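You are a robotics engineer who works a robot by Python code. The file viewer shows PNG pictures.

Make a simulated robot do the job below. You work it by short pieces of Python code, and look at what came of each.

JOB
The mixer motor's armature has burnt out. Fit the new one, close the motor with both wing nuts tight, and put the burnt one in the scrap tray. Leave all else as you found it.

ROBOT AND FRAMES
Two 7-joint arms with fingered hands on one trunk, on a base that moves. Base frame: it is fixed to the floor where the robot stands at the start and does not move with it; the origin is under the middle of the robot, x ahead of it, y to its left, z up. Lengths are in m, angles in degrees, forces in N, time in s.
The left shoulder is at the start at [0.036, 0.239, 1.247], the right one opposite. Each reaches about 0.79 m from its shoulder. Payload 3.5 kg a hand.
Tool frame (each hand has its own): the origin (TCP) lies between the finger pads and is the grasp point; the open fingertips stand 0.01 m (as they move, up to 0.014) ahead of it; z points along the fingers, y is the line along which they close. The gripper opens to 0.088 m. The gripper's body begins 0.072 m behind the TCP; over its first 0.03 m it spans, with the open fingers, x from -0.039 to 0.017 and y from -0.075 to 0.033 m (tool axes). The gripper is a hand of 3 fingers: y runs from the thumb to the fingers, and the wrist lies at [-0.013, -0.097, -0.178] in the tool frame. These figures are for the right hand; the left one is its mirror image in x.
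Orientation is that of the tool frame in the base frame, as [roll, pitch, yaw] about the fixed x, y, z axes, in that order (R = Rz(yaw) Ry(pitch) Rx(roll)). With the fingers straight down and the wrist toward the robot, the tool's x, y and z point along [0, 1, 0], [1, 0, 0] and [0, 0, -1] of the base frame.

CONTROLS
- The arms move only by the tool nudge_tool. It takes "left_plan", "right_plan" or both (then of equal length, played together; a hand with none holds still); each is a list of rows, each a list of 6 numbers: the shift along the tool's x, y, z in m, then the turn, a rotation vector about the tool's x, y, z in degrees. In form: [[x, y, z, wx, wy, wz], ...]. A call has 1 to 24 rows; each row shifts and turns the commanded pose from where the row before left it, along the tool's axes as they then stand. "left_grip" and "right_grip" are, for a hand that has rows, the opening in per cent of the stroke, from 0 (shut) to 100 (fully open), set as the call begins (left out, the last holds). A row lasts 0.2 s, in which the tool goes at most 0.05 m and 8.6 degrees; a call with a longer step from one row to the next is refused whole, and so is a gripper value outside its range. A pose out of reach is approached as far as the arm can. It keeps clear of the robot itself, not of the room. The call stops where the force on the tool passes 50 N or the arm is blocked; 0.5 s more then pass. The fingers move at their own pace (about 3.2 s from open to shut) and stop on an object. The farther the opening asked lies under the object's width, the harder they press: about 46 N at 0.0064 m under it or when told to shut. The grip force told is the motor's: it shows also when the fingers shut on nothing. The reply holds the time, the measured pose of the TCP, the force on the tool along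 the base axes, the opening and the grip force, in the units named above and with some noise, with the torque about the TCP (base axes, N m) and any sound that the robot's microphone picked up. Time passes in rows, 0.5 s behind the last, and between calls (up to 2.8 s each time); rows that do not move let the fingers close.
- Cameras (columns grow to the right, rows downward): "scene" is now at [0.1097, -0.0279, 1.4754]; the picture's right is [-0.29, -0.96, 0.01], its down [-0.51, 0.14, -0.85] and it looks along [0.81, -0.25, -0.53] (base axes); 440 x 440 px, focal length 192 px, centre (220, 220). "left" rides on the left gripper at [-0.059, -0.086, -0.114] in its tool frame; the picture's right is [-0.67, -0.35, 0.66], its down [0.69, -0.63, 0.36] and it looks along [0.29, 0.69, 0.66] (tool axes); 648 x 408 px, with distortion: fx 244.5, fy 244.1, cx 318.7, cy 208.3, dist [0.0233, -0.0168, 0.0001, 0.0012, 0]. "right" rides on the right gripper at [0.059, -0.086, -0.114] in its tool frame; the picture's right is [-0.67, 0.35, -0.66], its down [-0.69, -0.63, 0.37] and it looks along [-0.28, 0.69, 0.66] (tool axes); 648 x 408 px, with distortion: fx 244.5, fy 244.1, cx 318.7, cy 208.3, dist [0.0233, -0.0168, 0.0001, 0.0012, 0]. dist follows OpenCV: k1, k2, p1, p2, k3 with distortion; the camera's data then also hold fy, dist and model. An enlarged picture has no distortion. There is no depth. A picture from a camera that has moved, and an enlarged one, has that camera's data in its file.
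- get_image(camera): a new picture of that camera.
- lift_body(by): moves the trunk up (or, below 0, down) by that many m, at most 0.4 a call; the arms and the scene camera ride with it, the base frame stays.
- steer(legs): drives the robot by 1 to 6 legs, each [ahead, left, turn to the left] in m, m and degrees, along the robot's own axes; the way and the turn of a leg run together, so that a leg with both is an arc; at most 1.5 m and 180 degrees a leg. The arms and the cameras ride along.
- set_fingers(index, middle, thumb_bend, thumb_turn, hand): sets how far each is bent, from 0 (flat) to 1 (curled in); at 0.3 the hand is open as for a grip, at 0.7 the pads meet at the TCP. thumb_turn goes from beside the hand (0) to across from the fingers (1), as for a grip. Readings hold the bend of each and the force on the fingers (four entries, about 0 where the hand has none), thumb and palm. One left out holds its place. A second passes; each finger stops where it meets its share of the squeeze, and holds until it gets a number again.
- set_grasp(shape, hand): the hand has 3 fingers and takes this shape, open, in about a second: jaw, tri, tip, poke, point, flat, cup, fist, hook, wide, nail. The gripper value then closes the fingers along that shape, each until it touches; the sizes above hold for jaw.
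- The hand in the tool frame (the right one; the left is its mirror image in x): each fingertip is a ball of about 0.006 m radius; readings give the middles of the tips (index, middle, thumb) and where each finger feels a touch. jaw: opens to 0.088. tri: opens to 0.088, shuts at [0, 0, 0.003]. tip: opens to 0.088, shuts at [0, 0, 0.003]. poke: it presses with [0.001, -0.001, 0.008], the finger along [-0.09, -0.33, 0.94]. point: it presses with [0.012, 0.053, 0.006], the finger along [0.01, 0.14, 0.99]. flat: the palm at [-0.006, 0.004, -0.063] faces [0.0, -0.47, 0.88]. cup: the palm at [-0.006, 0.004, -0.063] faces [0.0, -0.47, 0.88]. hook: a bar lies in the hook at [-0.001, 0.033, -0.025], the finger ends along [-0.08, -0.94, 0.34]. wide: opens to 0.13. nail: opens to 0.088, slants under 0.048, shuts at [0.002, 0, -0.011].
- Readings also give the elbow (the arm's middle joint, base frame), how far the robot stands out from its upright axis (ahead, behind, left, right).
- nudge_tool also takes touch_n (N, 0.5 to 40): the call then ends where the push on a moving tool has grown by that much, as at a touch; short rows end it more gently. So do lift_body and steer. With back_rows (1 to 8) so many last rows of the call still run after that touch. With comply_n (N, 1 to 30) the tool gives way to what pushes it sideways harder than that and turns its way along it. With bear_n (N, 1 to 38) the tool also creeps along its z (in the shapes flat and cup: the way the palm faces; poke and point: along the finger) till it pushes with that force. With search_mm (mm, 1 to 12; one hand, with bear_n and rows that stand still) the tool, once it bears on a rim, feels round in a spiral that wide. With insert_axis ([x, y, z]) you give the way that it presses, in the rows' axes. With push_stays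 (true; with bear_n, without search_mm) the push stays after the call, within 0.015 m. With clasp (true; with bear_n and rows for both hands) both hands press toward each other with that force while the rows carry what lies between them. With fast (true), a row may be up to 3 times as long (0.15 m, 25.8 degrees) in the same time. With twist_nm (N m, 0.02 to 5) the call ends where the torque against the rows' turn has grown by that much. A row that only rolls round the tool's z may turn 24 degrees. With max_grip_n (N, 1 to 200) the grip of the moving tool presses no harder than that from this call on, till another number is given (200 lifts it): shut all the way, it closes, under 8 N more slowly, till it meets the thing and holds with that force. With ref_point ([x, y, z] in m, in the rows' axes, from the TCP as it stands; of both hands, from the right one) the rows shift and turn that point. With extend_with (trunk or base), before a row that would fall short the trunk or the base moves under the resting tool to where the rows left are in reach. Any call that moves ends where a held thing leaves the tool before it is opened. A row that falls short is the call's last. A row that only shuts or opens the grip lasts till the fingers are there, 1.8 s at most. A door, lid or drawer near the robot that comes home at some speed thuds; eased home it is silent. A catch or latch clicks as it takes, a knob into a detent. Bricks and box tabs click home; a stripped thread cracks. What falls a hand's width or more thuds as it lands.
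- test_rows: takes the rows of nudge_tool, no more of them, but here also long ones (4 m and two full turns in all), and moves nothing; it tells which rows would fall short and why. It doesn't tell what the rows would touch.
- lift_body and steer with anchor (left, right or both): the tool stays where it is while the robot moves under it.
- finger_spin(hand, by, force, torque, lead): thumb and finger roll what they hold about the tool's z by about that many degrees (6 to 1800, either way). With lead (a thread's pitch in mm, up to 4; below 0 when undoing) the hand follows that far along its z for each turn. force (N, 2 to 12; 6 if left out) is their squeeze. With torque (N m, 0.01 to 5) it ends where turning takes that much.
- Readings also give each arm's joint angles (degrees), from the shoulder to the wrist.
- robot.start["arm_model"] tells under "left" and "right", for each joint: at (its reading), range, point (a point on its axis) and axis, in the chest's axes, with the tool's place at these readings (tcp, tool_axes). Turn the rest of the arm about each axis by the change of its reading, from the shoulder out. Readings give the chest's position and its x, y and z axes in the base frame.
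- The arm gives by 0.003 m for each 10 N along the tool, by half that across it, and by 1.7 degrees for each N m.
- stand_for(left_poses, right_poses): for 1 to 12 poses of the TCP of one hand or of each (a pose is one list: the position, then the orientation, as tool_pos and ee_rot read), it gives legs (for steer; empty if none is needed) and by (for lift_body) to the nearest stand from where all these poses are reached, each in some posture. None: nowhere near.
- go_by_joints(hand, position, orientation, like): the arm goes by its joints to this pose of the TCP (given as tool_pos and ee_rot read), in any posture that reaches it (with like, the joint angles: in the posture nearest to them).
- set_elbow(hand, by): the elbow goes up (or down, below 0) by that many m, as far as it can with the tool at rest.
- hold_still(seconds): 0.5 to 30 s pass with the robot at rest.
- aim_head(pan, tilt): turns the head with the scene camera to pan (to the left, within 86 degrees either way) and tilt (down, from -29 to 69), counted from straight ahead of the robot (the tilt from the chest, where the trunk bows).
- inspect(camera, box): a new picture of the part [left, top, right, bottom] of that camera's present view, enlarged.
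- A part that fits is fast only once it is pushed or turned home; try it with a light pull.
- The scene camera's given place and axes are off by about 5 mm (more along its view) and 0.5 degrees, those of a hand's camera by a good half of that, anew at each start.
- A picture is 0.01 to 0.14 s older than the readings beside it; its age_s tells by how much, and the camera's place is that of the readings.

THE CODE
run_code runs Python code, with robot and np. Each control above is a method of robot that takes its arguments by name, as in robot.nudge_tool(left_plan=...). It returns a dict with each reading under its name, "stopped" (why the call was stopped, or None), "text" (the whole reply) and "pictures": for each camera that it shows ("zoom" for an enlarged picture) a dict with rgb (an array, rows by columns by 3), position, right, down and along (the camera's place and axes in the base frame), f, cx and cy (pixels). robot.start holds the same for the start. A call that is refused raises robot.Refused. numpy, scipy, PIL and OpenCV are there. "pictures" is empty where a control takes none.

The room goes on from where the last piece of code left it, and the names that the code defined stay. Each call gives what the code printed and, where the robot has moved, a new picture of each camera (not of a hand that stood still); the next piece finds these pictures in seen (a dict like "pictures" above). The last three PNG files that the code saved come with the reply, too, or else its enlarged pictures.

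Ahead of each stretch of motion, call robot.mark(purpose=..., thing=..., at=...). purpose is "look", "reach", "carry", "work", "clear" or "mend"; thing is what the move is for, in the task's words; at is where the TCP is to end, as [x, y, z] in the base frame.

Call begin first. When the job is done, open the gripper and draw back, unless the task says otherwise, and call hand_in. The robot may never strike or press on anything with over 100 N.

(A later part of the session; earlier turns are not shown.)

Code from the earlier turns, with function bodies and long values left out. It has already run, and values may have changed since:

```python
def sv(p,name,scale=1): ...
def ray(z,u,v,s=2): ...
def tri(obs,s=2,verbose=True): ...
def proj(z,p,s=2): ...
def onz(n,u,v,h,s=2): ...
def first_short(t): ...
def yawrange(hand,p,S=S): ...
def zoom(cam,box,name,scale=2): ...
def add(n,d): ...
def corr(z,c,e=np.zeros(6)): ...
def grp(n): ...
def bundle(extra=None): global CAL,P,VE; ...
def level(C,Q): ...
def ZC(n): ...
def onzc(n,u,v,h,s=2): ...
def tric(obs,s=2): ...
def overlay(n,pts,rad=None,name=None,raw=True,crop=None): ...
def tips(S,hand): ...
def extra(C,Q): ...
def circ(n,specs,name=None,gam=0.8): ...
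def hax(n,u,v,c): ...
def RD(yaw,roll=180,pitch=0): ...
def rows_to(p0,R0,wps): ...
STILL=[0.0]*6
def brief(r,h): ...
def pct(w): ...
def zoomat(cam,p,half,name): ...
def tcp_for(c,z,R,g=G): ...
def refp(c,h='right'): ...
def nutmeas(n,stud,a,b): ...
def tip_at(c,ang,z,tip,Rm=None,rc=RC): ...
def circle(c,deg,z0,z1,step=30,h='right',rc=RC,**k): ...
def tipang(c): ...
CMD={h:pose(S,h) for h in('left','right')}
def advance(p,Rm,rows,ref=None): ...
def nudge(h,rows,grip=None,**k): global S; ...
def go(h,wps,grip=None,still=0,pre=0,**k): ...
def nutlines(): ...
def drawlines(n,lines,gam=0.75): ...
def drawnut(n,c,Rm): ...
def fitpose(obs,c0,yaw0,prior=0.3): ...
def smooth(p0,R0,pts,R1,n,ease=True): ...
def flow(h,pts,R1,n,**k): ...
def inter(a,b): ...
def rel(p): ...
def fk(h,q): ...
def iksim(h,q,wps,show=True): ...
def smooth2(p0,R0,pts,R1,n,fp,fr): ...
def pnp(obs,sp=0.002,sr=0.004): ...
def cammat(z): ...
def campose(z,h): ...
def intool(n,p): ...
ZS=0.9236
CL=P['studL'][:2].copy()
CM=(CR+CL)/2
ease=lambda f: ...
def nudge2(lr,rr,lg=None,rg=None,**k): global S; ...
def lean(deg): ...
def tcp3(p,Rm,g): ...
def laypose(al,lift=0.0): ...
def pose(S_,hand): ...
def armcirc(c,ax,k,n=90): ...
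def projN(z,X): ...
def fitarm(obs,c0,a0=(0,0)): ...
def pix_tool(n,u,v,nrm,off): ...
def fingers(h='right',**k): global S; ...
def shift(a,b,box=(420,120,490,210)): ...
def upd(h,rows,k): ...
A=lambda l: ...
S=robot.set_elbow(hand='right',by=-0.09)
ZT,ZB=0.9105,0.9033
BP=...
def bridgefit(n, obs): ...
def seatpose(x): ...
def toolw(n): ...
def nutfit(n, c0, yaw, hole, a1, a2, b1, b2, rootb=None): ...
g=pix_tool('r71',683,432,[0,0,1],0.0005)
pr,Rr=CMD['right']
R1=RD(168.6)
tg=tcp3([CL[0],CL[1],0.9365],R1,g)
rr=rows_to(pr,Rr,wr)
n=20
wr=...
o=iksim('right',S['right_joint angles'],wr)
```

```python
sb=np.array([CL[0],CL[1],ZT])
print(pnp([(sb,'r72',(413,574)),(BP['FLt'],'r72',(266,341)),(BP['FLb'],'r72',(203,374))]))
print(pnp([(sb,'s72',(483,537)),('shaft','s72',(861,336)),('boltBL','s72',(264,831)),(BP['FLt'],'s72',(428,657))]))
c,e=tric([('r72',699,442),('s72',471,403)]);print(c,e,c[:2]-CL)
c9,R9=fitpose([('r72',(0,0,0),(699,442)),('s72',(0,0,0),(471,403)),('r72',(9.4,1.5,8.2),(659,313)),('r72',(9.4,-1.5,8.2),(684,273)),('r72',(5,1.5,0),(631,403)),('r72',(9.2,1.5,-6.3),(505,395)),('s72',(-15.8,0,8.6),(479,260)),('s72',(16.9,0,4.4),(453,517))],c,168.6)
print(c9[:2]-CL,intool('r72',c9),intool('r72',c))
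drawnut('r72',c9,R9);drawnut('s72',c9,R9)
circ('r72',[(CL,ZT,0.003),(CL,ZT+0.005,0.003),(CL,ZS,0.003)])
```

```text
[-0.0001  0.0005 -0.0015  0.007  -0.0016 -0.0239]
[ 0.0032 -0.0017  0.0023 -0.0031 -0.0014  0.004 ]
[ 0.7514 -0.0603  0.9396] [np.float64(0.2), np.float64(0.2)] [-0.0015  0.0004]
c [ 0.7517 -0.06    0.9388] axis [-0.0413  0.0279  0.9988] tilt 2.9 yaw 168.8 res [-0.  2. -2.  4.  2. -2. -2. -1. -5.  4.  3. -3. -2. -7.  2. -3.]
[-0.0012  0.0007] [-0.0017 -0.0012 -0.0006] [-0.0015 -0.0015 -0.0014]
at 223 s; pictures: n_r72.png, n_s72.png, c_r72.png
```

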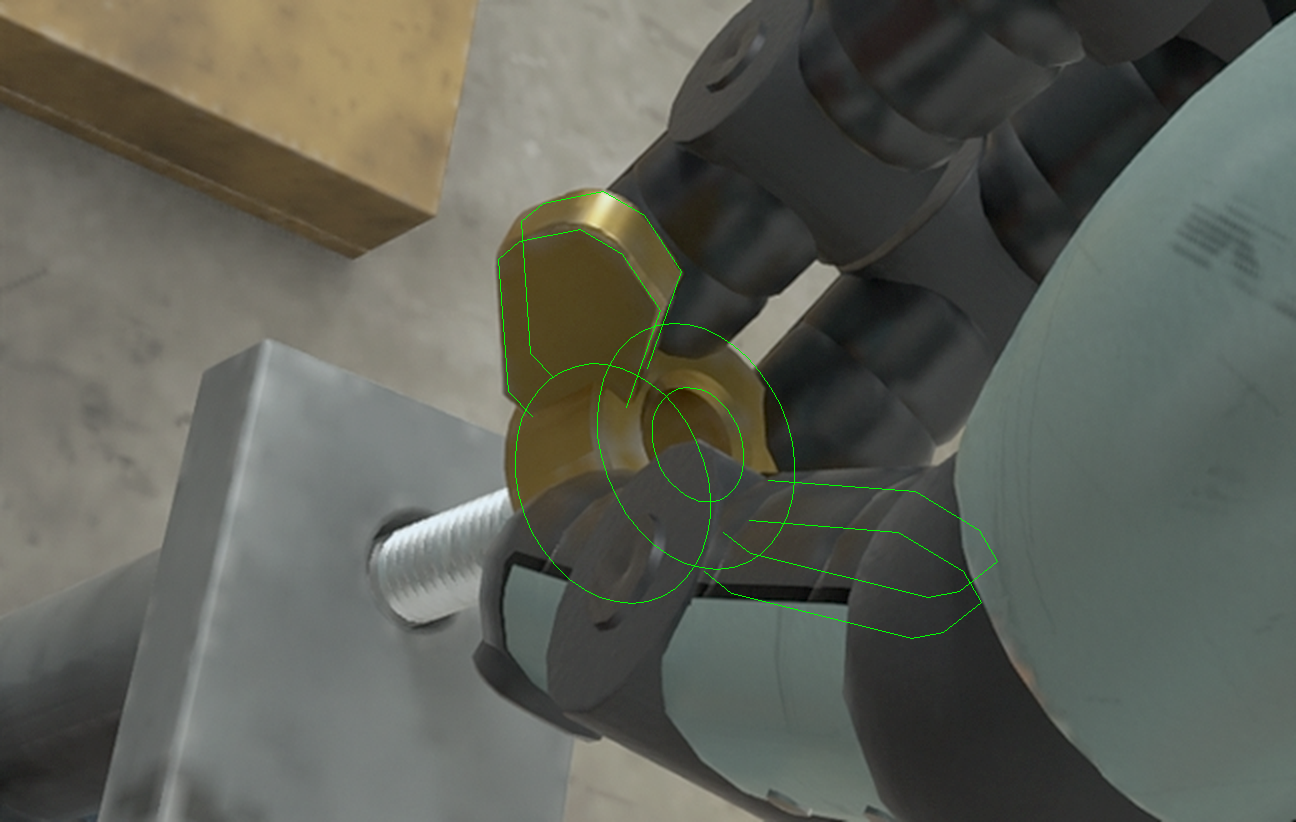

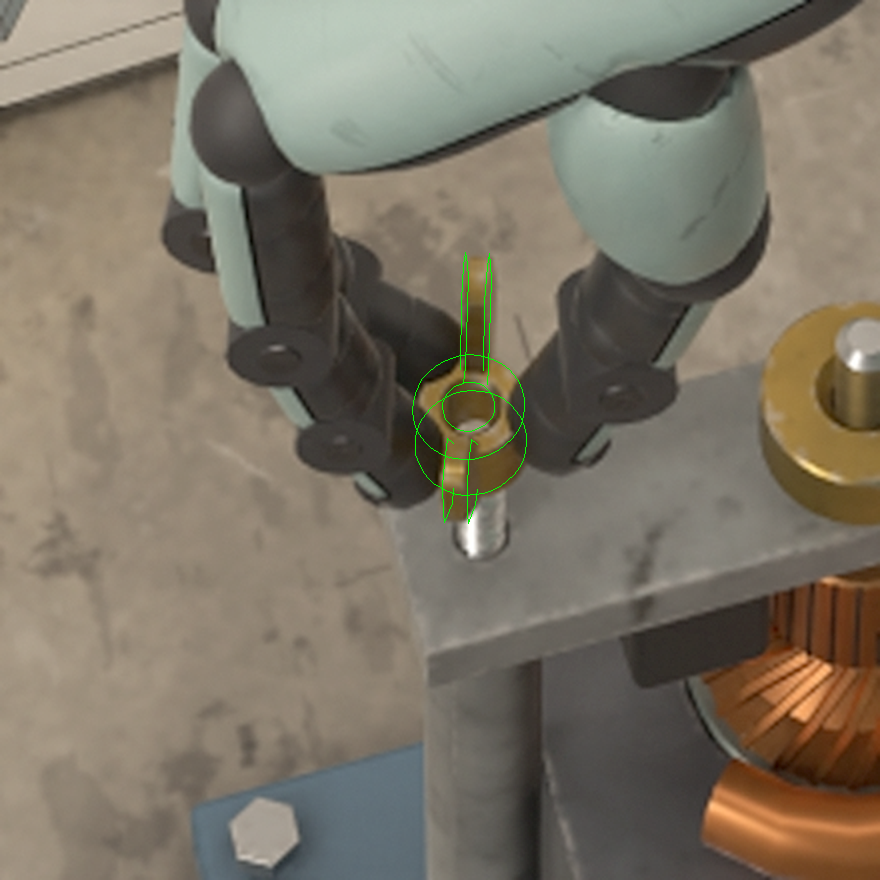

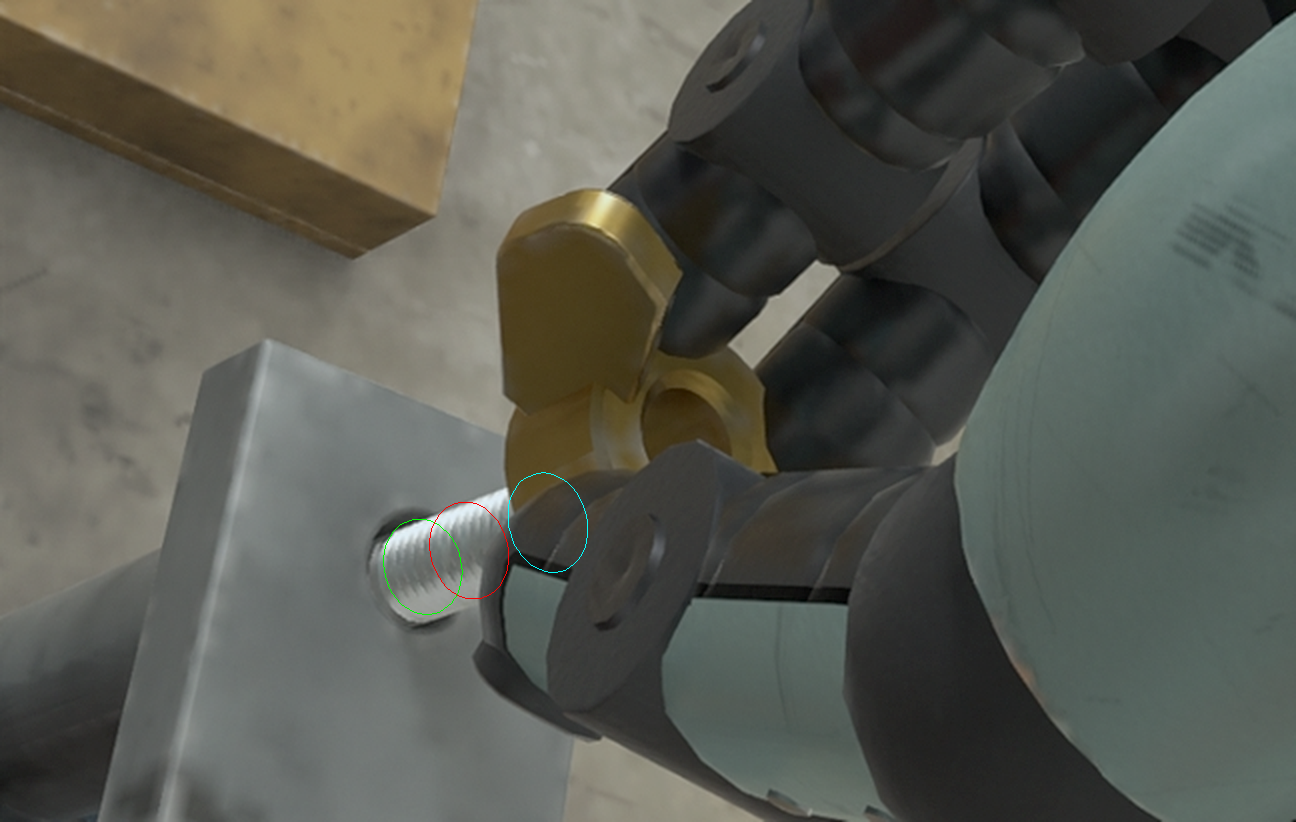

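```python
print(pnp([(sb,'r72',(414,576))],sr=0.001))
print(pnp([(sb,'s72',(483,537)),('shaft','s72',(861,336))],sr=0.001))
c,e=tric([('r72',699,442),('s72',471,403)]);print(c,e,c[:2]-CL)
c9,R9=fitpose([('r72',(0,0,0),(699,442)),('s72',(0,0,0),(471,403)),('r72',(9.4,1.5,8.2),(659,313)),('r72',(9.4,-1.5,8.2),(684,273)),('r72',(5,1.5,0),(631,403)),('r72',(9.2,1.5,-6.3),(505,395)),('s72',(-15.8,0,8.6),(479,260)),('s72',(16.9,0,4.4),(453,517))],c,168.6)
print(c9[:2]-CL,(c9-0.0079*R9[:,2])[:2]-CL,intool('r72',c9),intool('r72',c))
print(intool('r72',sb),CMD['right'][0])
```

```text
[ 0.001  -0.0004  0.0002  0.      0.     -0.    ]
[ 0.0007 -0.0007 -0.0008  0.0002  0.0005  0.001 ]
[ 0.7519 -0.0596  0.9394] [np.float64(0.1), np.float64(0.1)] [-0.001   0.0011]
c [ 0.7524 -0.0592  0.9387] axis [-0.027   0.0217  0.9994] tilt 2.0 yaw 168.4 res [ -1.   1.  -4.  -0.   0.  -2.  -4.  -2.  -6.   4.   1.  -3.  -1. -10.
   0. -10.]
[-0.0005  0.0014] [-0.0003  0.0013] [-0.0014 -0.0015 -0.001 ] [-0.001  -0.002  -0.0018]
[-0.0021 -0.0027  0.0272] [ 0.7515 -0.0593  0.937 ]
at 223 s; pictures: none, as the robot has not moved
```

```python
p,Rm=CMD['right'];d=np.array([0.0006,-0.0012,0])
go('right',[(p+d+[0,0,-0.005],Rm,2),(p+d+[0,0,-0.020],Rm,11)],touch_n=2.5)
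zoom('right',[270,215,342,287],'r73');zoomat('scene',[CL[0],CL[1],0.925],18,'s73');zoomat('left',[CL[0],CL[1],0.925],40,'l73')
```

```text
t 225.4 stopped stopped in row 12 (right hand): the force on the tool changed by as much as was asked; the commanded pose now lies on the row's line, as far along as the tool got | pos [0.7517, -0.0602, 0.9216] [-179.8, -0.1, 168.6] F [1.7, 1.1, 0.5] T [0.01, -0.01, 0.04] open 0.0048 gf 8.1 ff [7.3, 3.5, 0.0, 0.0, 7.4, 0.0] tips [[0.0053, 0.0075, 0.0033], [-0.0107, 0.0071, 0.003], [-0.0007, -0.0109, 0.0017]] elbow [0.5117, -0.299, 1.0024] q [29.7, 18.9, -14.1, 96.1, 85.6, -105.6, -6.0]
   * right_touch: [[0.0017, 0.0046, 0.0042], [-0.0071, 0.0033, 0.0026], [-0.0005, -0.007, 0.0022]]
   * right joints allow a turn about the tool's z of: [90.0, -230.0]
   * stops so far: 1
   * stopped in row 12 (right hand): the force on the tool changed by as much as was asked; the commanded pose now lies on the row's line, as far along as the tool got
   dev mm [-1.4  2.   5.5] deg [ 0. -0.  0.] campose [ 0.7507 -0.0585  0.9225]
r73 (411, 648, 3) 1395.5
s73 (440, 440, 3) 2345.3
l73 (411, 648, 3) 1980.1
at 225 s; pictures: scene, right, r73.png, s73.png, l73.png
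```

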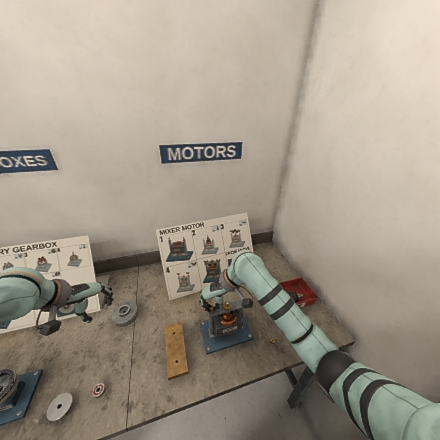

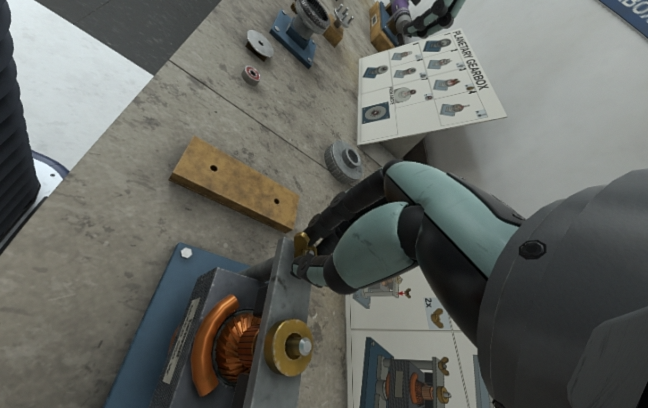

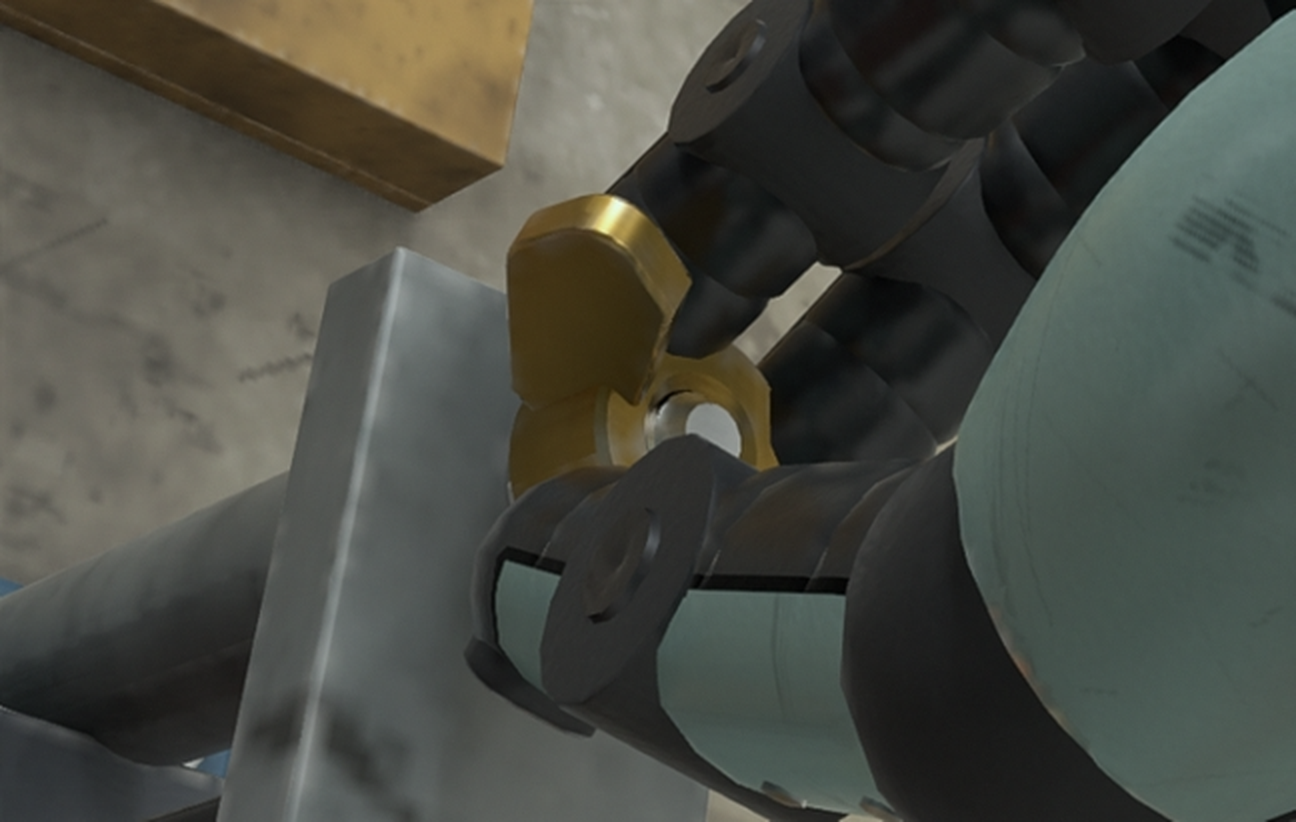

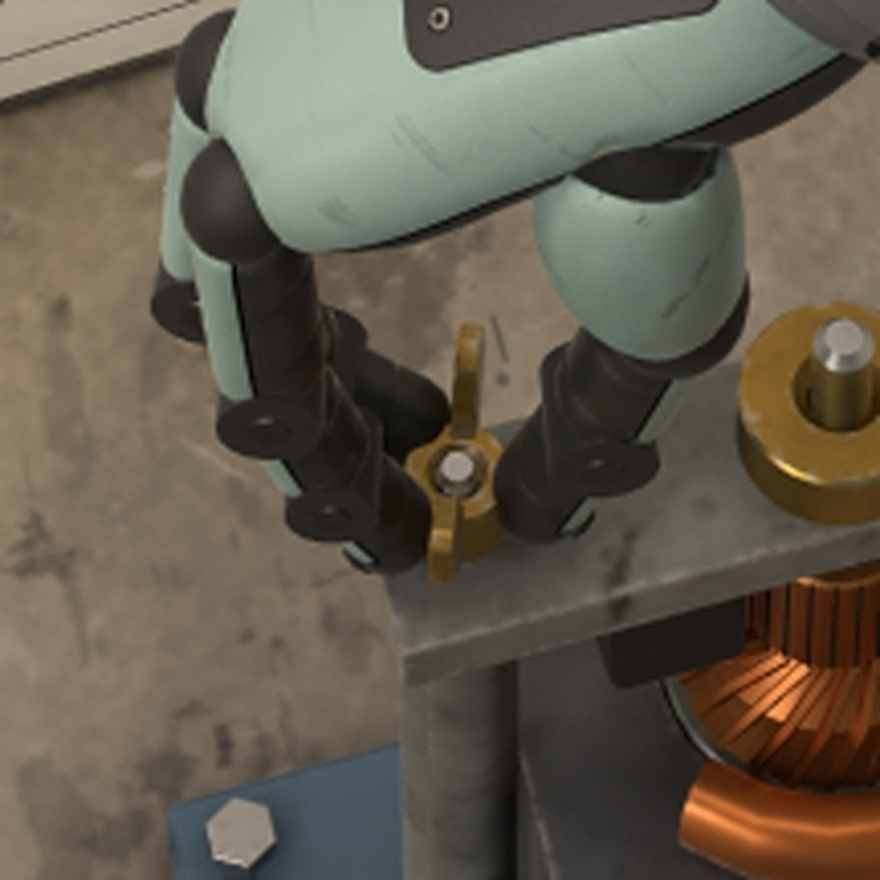

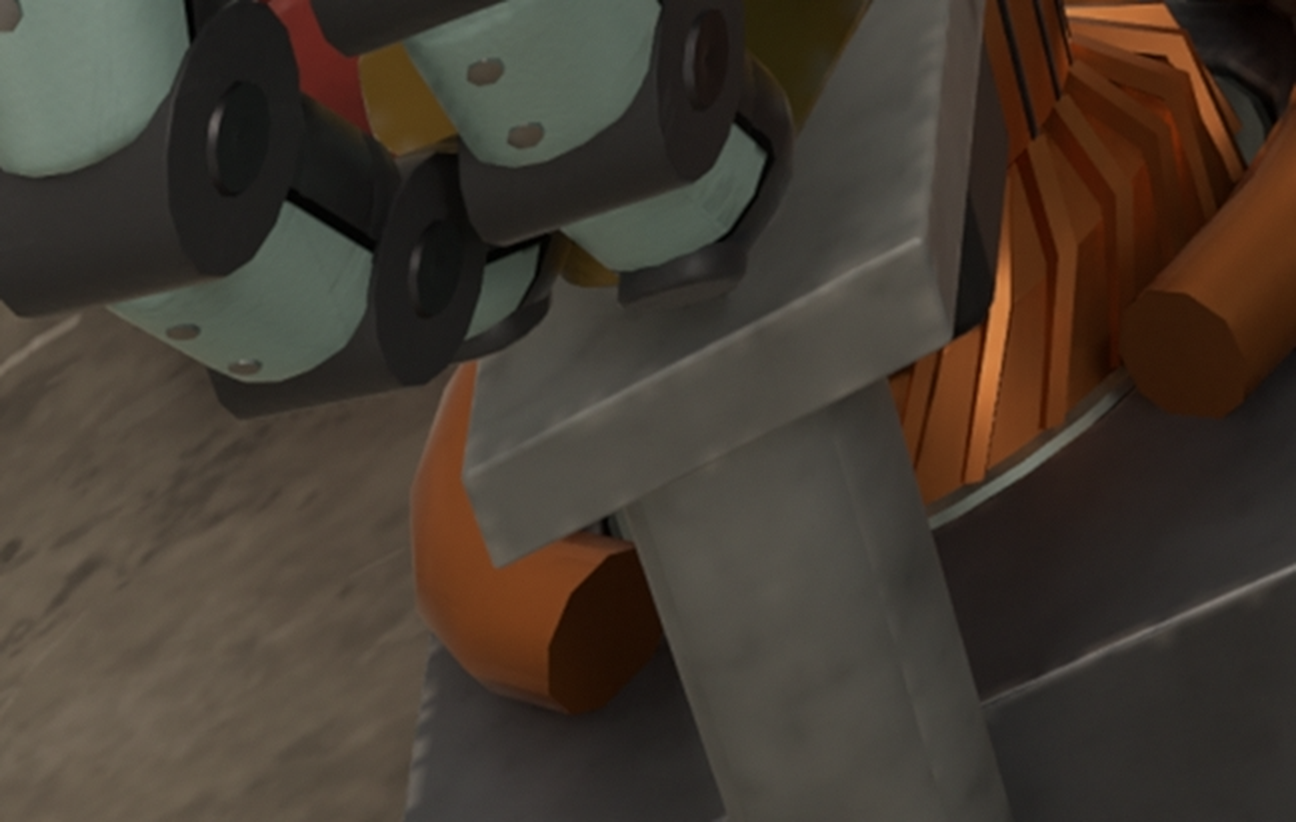

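```python
g=pix_tool('r73',713,437,[0,0,1],-0.0015);print(g)
rp=[float(g[0]),float(g[1]),0.0]
robot.mark(purpose='work',thing='wing nut',at=[float(CL[0]),float(CL[1]),0.921])
nudge('right',[[0,0,0.0004,0,0,10]]+[[0,0,0.00012,0,0,20]]*4+[[0,0,0.0001,0,0,10]],ref_point=rp,twist_nm=0.2)
zoom('right',[270,215,342,287],'r74');zoomat('scene',[CL[0],CL[1],0.925],18,'s74');zoomat('left',[CL[0],CL[1],0.925],40,'l74')
```

```text
[-0.0019 -0.0008 -0.0015]
t 227.0 stopped None | pos [0.7543, -0.0589, 0.9211] [179.7, 0.0, 68.4] F [1.9, 3.0, 0.3] T [0.0, 0.01, 0.02] open 0.0048 gf 8.1 ff [9.5, 2.3, 0.0, 0.1, 8.1, 0.0] tips [[0.0044, 0.0075, 0.0031], [-0.0107, 0.0071, 0.003], [-0.002, -0.0112, 0.0016]] elbow [0.481, -0.2307, 0.9804] q [26.9, 5.6, -27.8, 104.2, 29.9, -130.3, 104.6]
   * right_touch: [[0.0018, 0.0051, 0.0032], [-0.0077, 0.0036, 0.0029], [-0.001, -0.0069, 0.0031]]
   * right joints allow a turn about the tool's z of: [20.0, -330.0]
   * stops so far: 1
   dev mm [ 1.7 -2.6 -0. ] deg [-0.2 -0.   0.2] campose [ 0.7555 -0.0609  0.9215]
r74 (411, 648, 3) 1395.5
s74 (440, 440, 3) 2345.3
l74 (411, 648, 3) 1980.1
at 227 s; pictures: scene, right, r74.png, s74.png, l74.png
```

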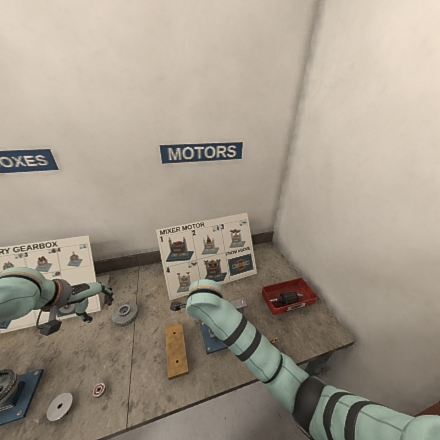

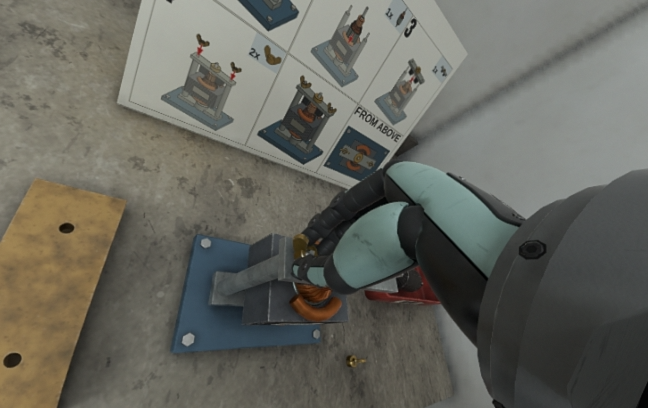

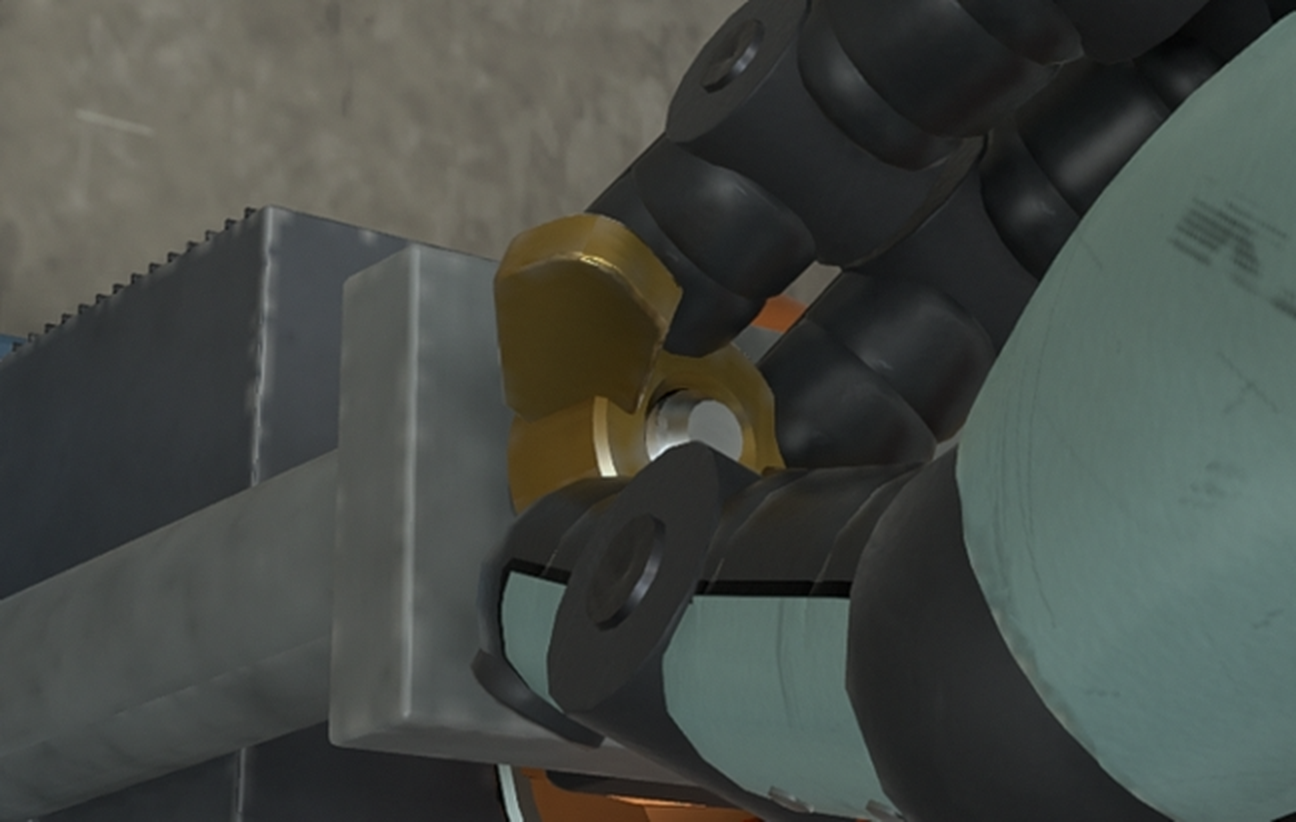

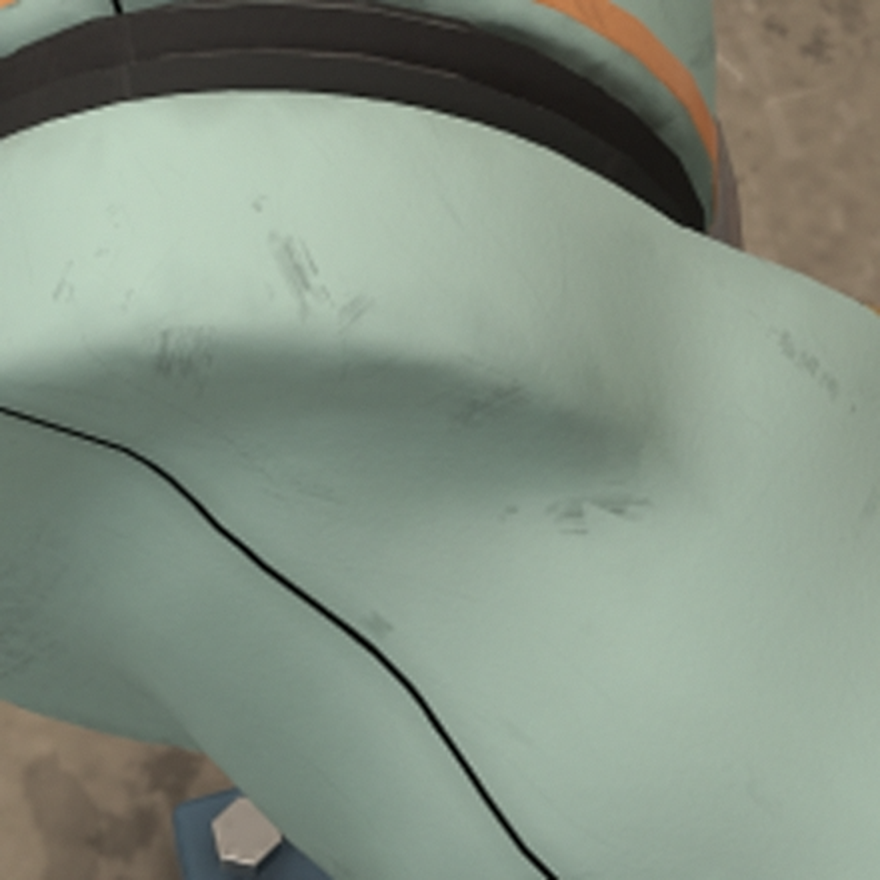

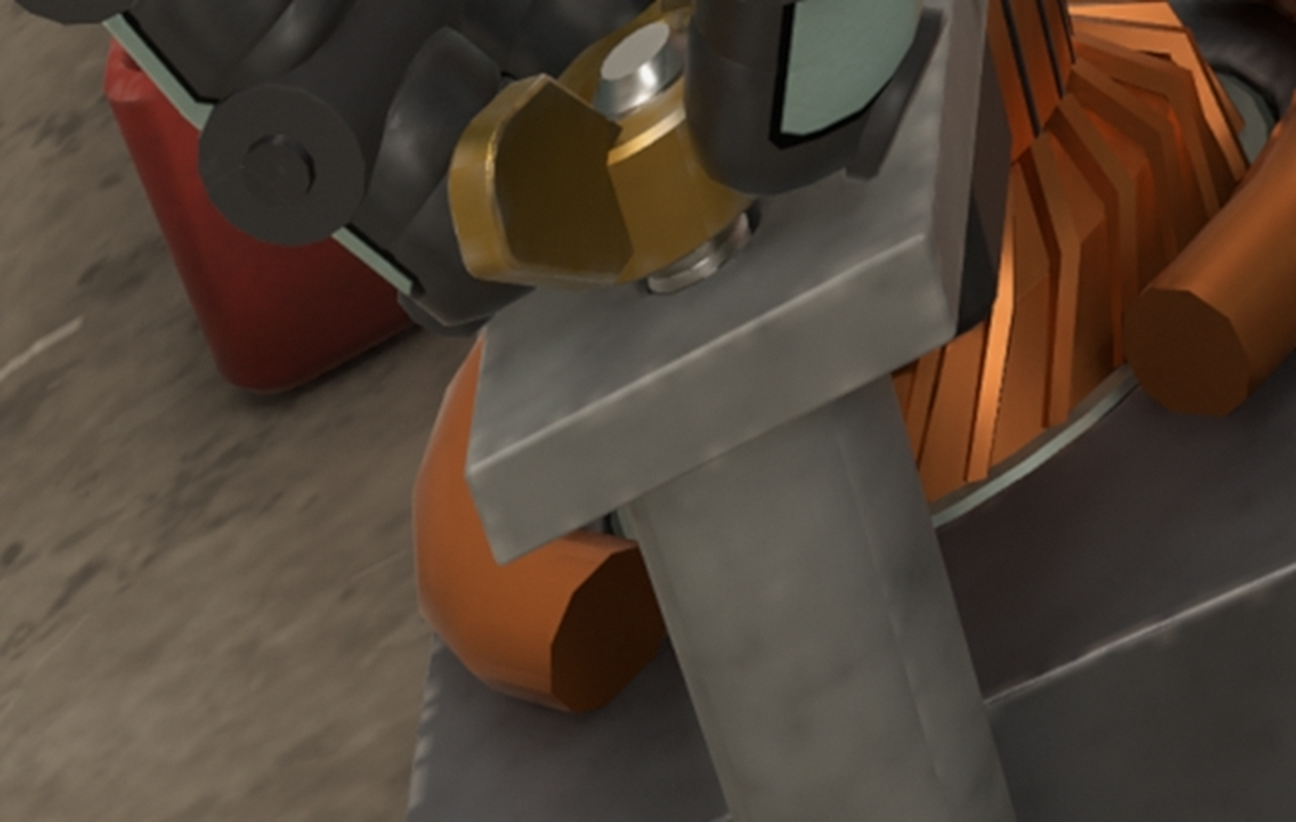

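```python
nA=np.array([0.7034,-0.2684,0.7695])
zoomat('right',nA,25,'r75')
pr,Rr=CMD['right'];RA=RD(99)
gA=tcp3([nA[0],nA[1],0.776],RA,np.array([0,0.0005,0]))
n=20
wr=smooth2(pr,Rr,[pr+[0,0,0.05],[0.70,-0.19,0.96],gA+[0,0,0.09],gA],RA,n,lambda f:0.3*f+0.7*(3*f**2-2*f**3),lambda f:ease(np.clip((f-0.1)/0.6,0,1)))
for w in wr:print(w[0])
o=iksim('right',S['right_joint angles'],wr)
```

```text
r75 (411, 648, 3) 2028.3
[ 0.7543 -0.0597  0.9289]
[ 0.7534 -0.0619  0.9394]
[ 0.7506 -0.0685  0.9512]
[ 0.7454 -0.081   0.9606]
[ 0.7384 -0.0978  0.9654]
[ 0.7304 -0.1169  0.9663]
[ 0.722  -0.1375  0.9642]
[ 0.7142 -0.1591  0.9593]
[ 0.7078 -0.181   0.9509]
[ 0.7034 -0.2018  0.9386]
[ 0.7015 -0.2205  0.9227]
[ 0.7017 -0.2361  0.9041]
[ 0.7021 -0.2479  0.8838]
[ 0.7025 -0.2562  0.8631]
[ 0.7027 -0.2618  0.8431]
[ 0.7028 -0.2652  0.8245]
[ 0.7029 -0.2671  0.808 ]
[ 0.7029 -0.2681  0.7942]
[ 0.7029 -0.2684  0.7834]
[ 0.7029 -0.2685  0.776 ]
elbow rel y min -0.423 last [ 0.3525 -0.4176  0.9977] q [ -4.  36. -17. 104.  34. -60.  41.]
at 227 s; pictures: r75.png
```

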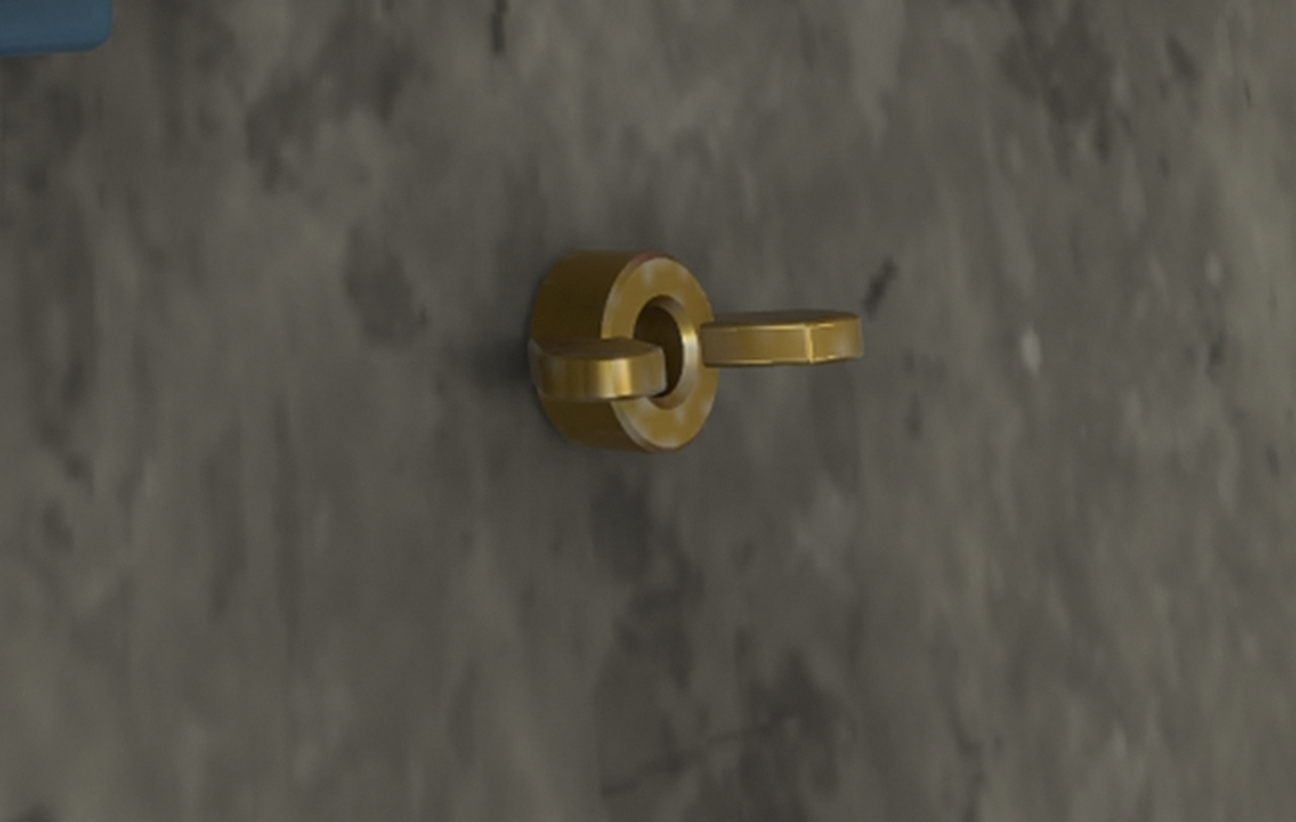

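```python
cA=onzc('r75',666,352,0.7695);d=onzc('r75',600,378,0.778)-onzc('r75',858,338,0.7785);print(cA,np.degrees(np.arctan2(d[1],d[0])))
assert np.linalg.norm(cA-nA)<0.005
n=20
wr=smooth2(pr,Rr,[pr+[0,0,0.055],[0.70,-0.19,0.96],gA+[0,0,0.09],gA+[0,0,0.002]],RA,n,lambda f:0.3*f+0.7*(3*f**2-2*f**3),lambda f:ease(np.clip((f-0.35)/0.5,0,1)))
o=iksim('right',S['right_joint angles'],wr)
assert min(rel(e)[1] for _,e in o)>-0.43
robot.mark(purpose='clear',thing='wing nut',at=[float(v) for v in pr+[0,0,0.03]])
nudge('right',[STILL]*2,grip=pct(0.02))
CMD['right']=(pr,Rr)
robot.mark(purpose='reach',thing='second wing nut',at=[float(nA[0]),float(nA[1]),0.770])
go('right',wr)
zoom('right',[270,215,342,287],'r76');zoomat('scene',[CM[0],CM[1],0.915],30,'s76');zoomat('left',[CL[0],CL[1],0.925],40,'l76')
```

```text
[ 0.7045 -0.2726  0.7695] 98.86108205054755
elbow rel y min -0.435 last [ 0.3639 -0.4349  1.0119] q [ -2.  41. -21. 105.  33. -59.  47.]
Traceback (most recent call last):
  File "code112", line 6, in <module>
    assert min(rel(e)[1] for _,e in o)>-0.43
           ^^^^^^^^^^^^^^^^^^^^^^^^^^^^^^^^^
AssertionError
at 227 s; pictures: none, as the robot has not moved
```

```python
for a,b in ((0.05,0.25),(0.08,0.35),(0.1,0.5),(0.1,0.6)):
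    wr=smooth2(pr,Rr,[pr+[0,0,0.055],[0.70,-0.19,0.96],gA+[0,0,0.09],gA+[0,0,0.002]],RA,n,lambda f:0.3*f+0.7*(3*f**2-2*f**3),lambda f:ease(np.clip((f-a)/b,0,1)))
    o=iksim('right',S['right_joint angles'],wr);print([rel(e).round(3) for _,e in o][8::2],max(abs(r[5]) for r in rows_to(pr,Rr,wr)))
```

```text
elbow rel y min -0.415 last [ 0.3488 -0.4118  0.9936] q [ -4.  35. -15. 105.  34. -61.  39.]
[array([ 0.107, -0.381]), array([ 0.066, -0.406]), array([ 0.039, -0.415]), array([ 0.025, -0.414]), array([ 0.02 , -0.408]), array([ 0.02 , -0.402])] 7.563351713352937
elbow rel y min -0.411 last [ 0.3472 -0.4087  0.9915] q [ -4.  34. -14. 105.  34. -62.  38.]
[array([ 0.105, -0.376]), array([ 0.065, -0.401]), array([ 0.038, -0.411]), array([ 0.024, -0.41 ]), array([ 0.019, -0.404]), array([ 0.019, -0.399])] 5.381054802173855
elbow rel y min -0.416 last [ 0.349  -0.412   0.9938] q [ -4.  35. -15. 105.  34. -61.  40.]
[array([ 0.107, -0.359]), array([ 0.067, -0.402]), array([ 0.04 , -0.415]), array([ 0.026, -0.414]), array([ 0.02 , -0.408]), array([ 0.02 , -0.403])] 3.781675856676469
elbow rel y min -0.422 last [ 0.3518 -0.417   0.9973] q [ -4.  36. -16. 105.  34. -61.  41.]
[array([ 0.108, -0.348]), array([ 0.069, -0.396]), array([ 0.041, -0.418]), array([ 0.028, -0.42 ]), array([ 0.023, -0.414]), array([ 0.022, -0.408])] 3.1591620853172016
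at 227 s; pictures: none, as the robot has not moved
```

```python
a,b=0.08,0.35
gA=tcp3([0.7036,-0.2692,0.777],RA,np.array([0,0.0005,0]))
wr=smooth2(pr,Rr,[pr+[0,0,0.055],[0.70,-0.19,0.96],gA+[0,0,0.09],gA],RA,n,lambda f:0.3*f+0.7*(3*f**2-2*f**3),lambda f:ease(np.clip((f-a)/b,0,1)))
robot.mark(purpose='clear',thing='wing nut',at=[float(v) for v in pr+[0,0,0.03]])
nudge('right',[STILL]*2,grip=pct(0.02))
CMD['right']=(pr,Rr)
robot.mark(purpose='reach',thing='second wing nut',at=[float(nA[0]),float(nA[1]),0.770])
go('right',wr)
zoom('right',[270,215,342,287],'r76');zoomat('scene',[CM[0],CM[1],0.915],30,'s76');zoomat('left',[CL[0],CL[1],0.925],40,'l76')
```

```text
t 229.2 stopped None | pos [0.7541, -0.0588, 0.9207] [179.8, 0.1, 68.4] F [-0.4, 0.2, -0.3] T [0.01, 0.02, 0.01] open 0.0175 gf 0.0 ff [0.0, 0.0, 0.1, 0.1, 0.1, 0.0] tips [[0.0038, 0.0161, 0.0037], [-0.0099, 0.0159, 0.0043], [0.0002, -0.0167, 0.0033]] elbow [0.4815, -0.2261, 0.9807] q [26.9, 5.4, -27.8, 104.0, 29.8, -130.3, 104.6]
   * left_mean force: [0.21, 0.05, 0.01]
   * right_mean force: [0.42, 0.27, 0.47]
   * right joints allow a turn about the tool's z of: [20.0, -330.0]
   * stops so far: 1
   dev mm [ 0.9 -1.5 -0.4] deg [-0.1 -0.1  0.1] campose [ 0.7553 -0.0608  0.9212]
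t 233.6 stopped None | pos [0.7028, -0.2695, 0.776] [-179.9, 0.1, 99.2] F [1.2, -0.1, -0.4] T [-0.01, 0.0, 0.0] open 0.0176 gf 0.0 ff [0.0, 0.0, 0.1, 0.0, 0.1, 0.0] tips [[0.0038, 0.0161, 0.0037], [-0.0085, 0.0162, 0.0045], [-0.0006, -0.0155, 0.0026]] elbow [0.3491, -0.4131, 0.9945] q [-4.0, 34.8, -14.9, 104.7, 34.4, -61.7, 39.3]
   * right joints allow a turn about the tool's z of: [80.0, -270.0]
   * stops so far: 1
   dev mm [-0.1 -1.5  0.3] deg [ 0.1 -0.2 -0.2] campose [ 0.7031 -0.2708  0.7773]
r76 (411, 648, 3) 1395.5
s76 (440, 440, 3) 1407.2
l76 (411, 648, 3) 1982.3
at 234 s; pictures: scene, right, r76.png, s76.png, l76.png
```

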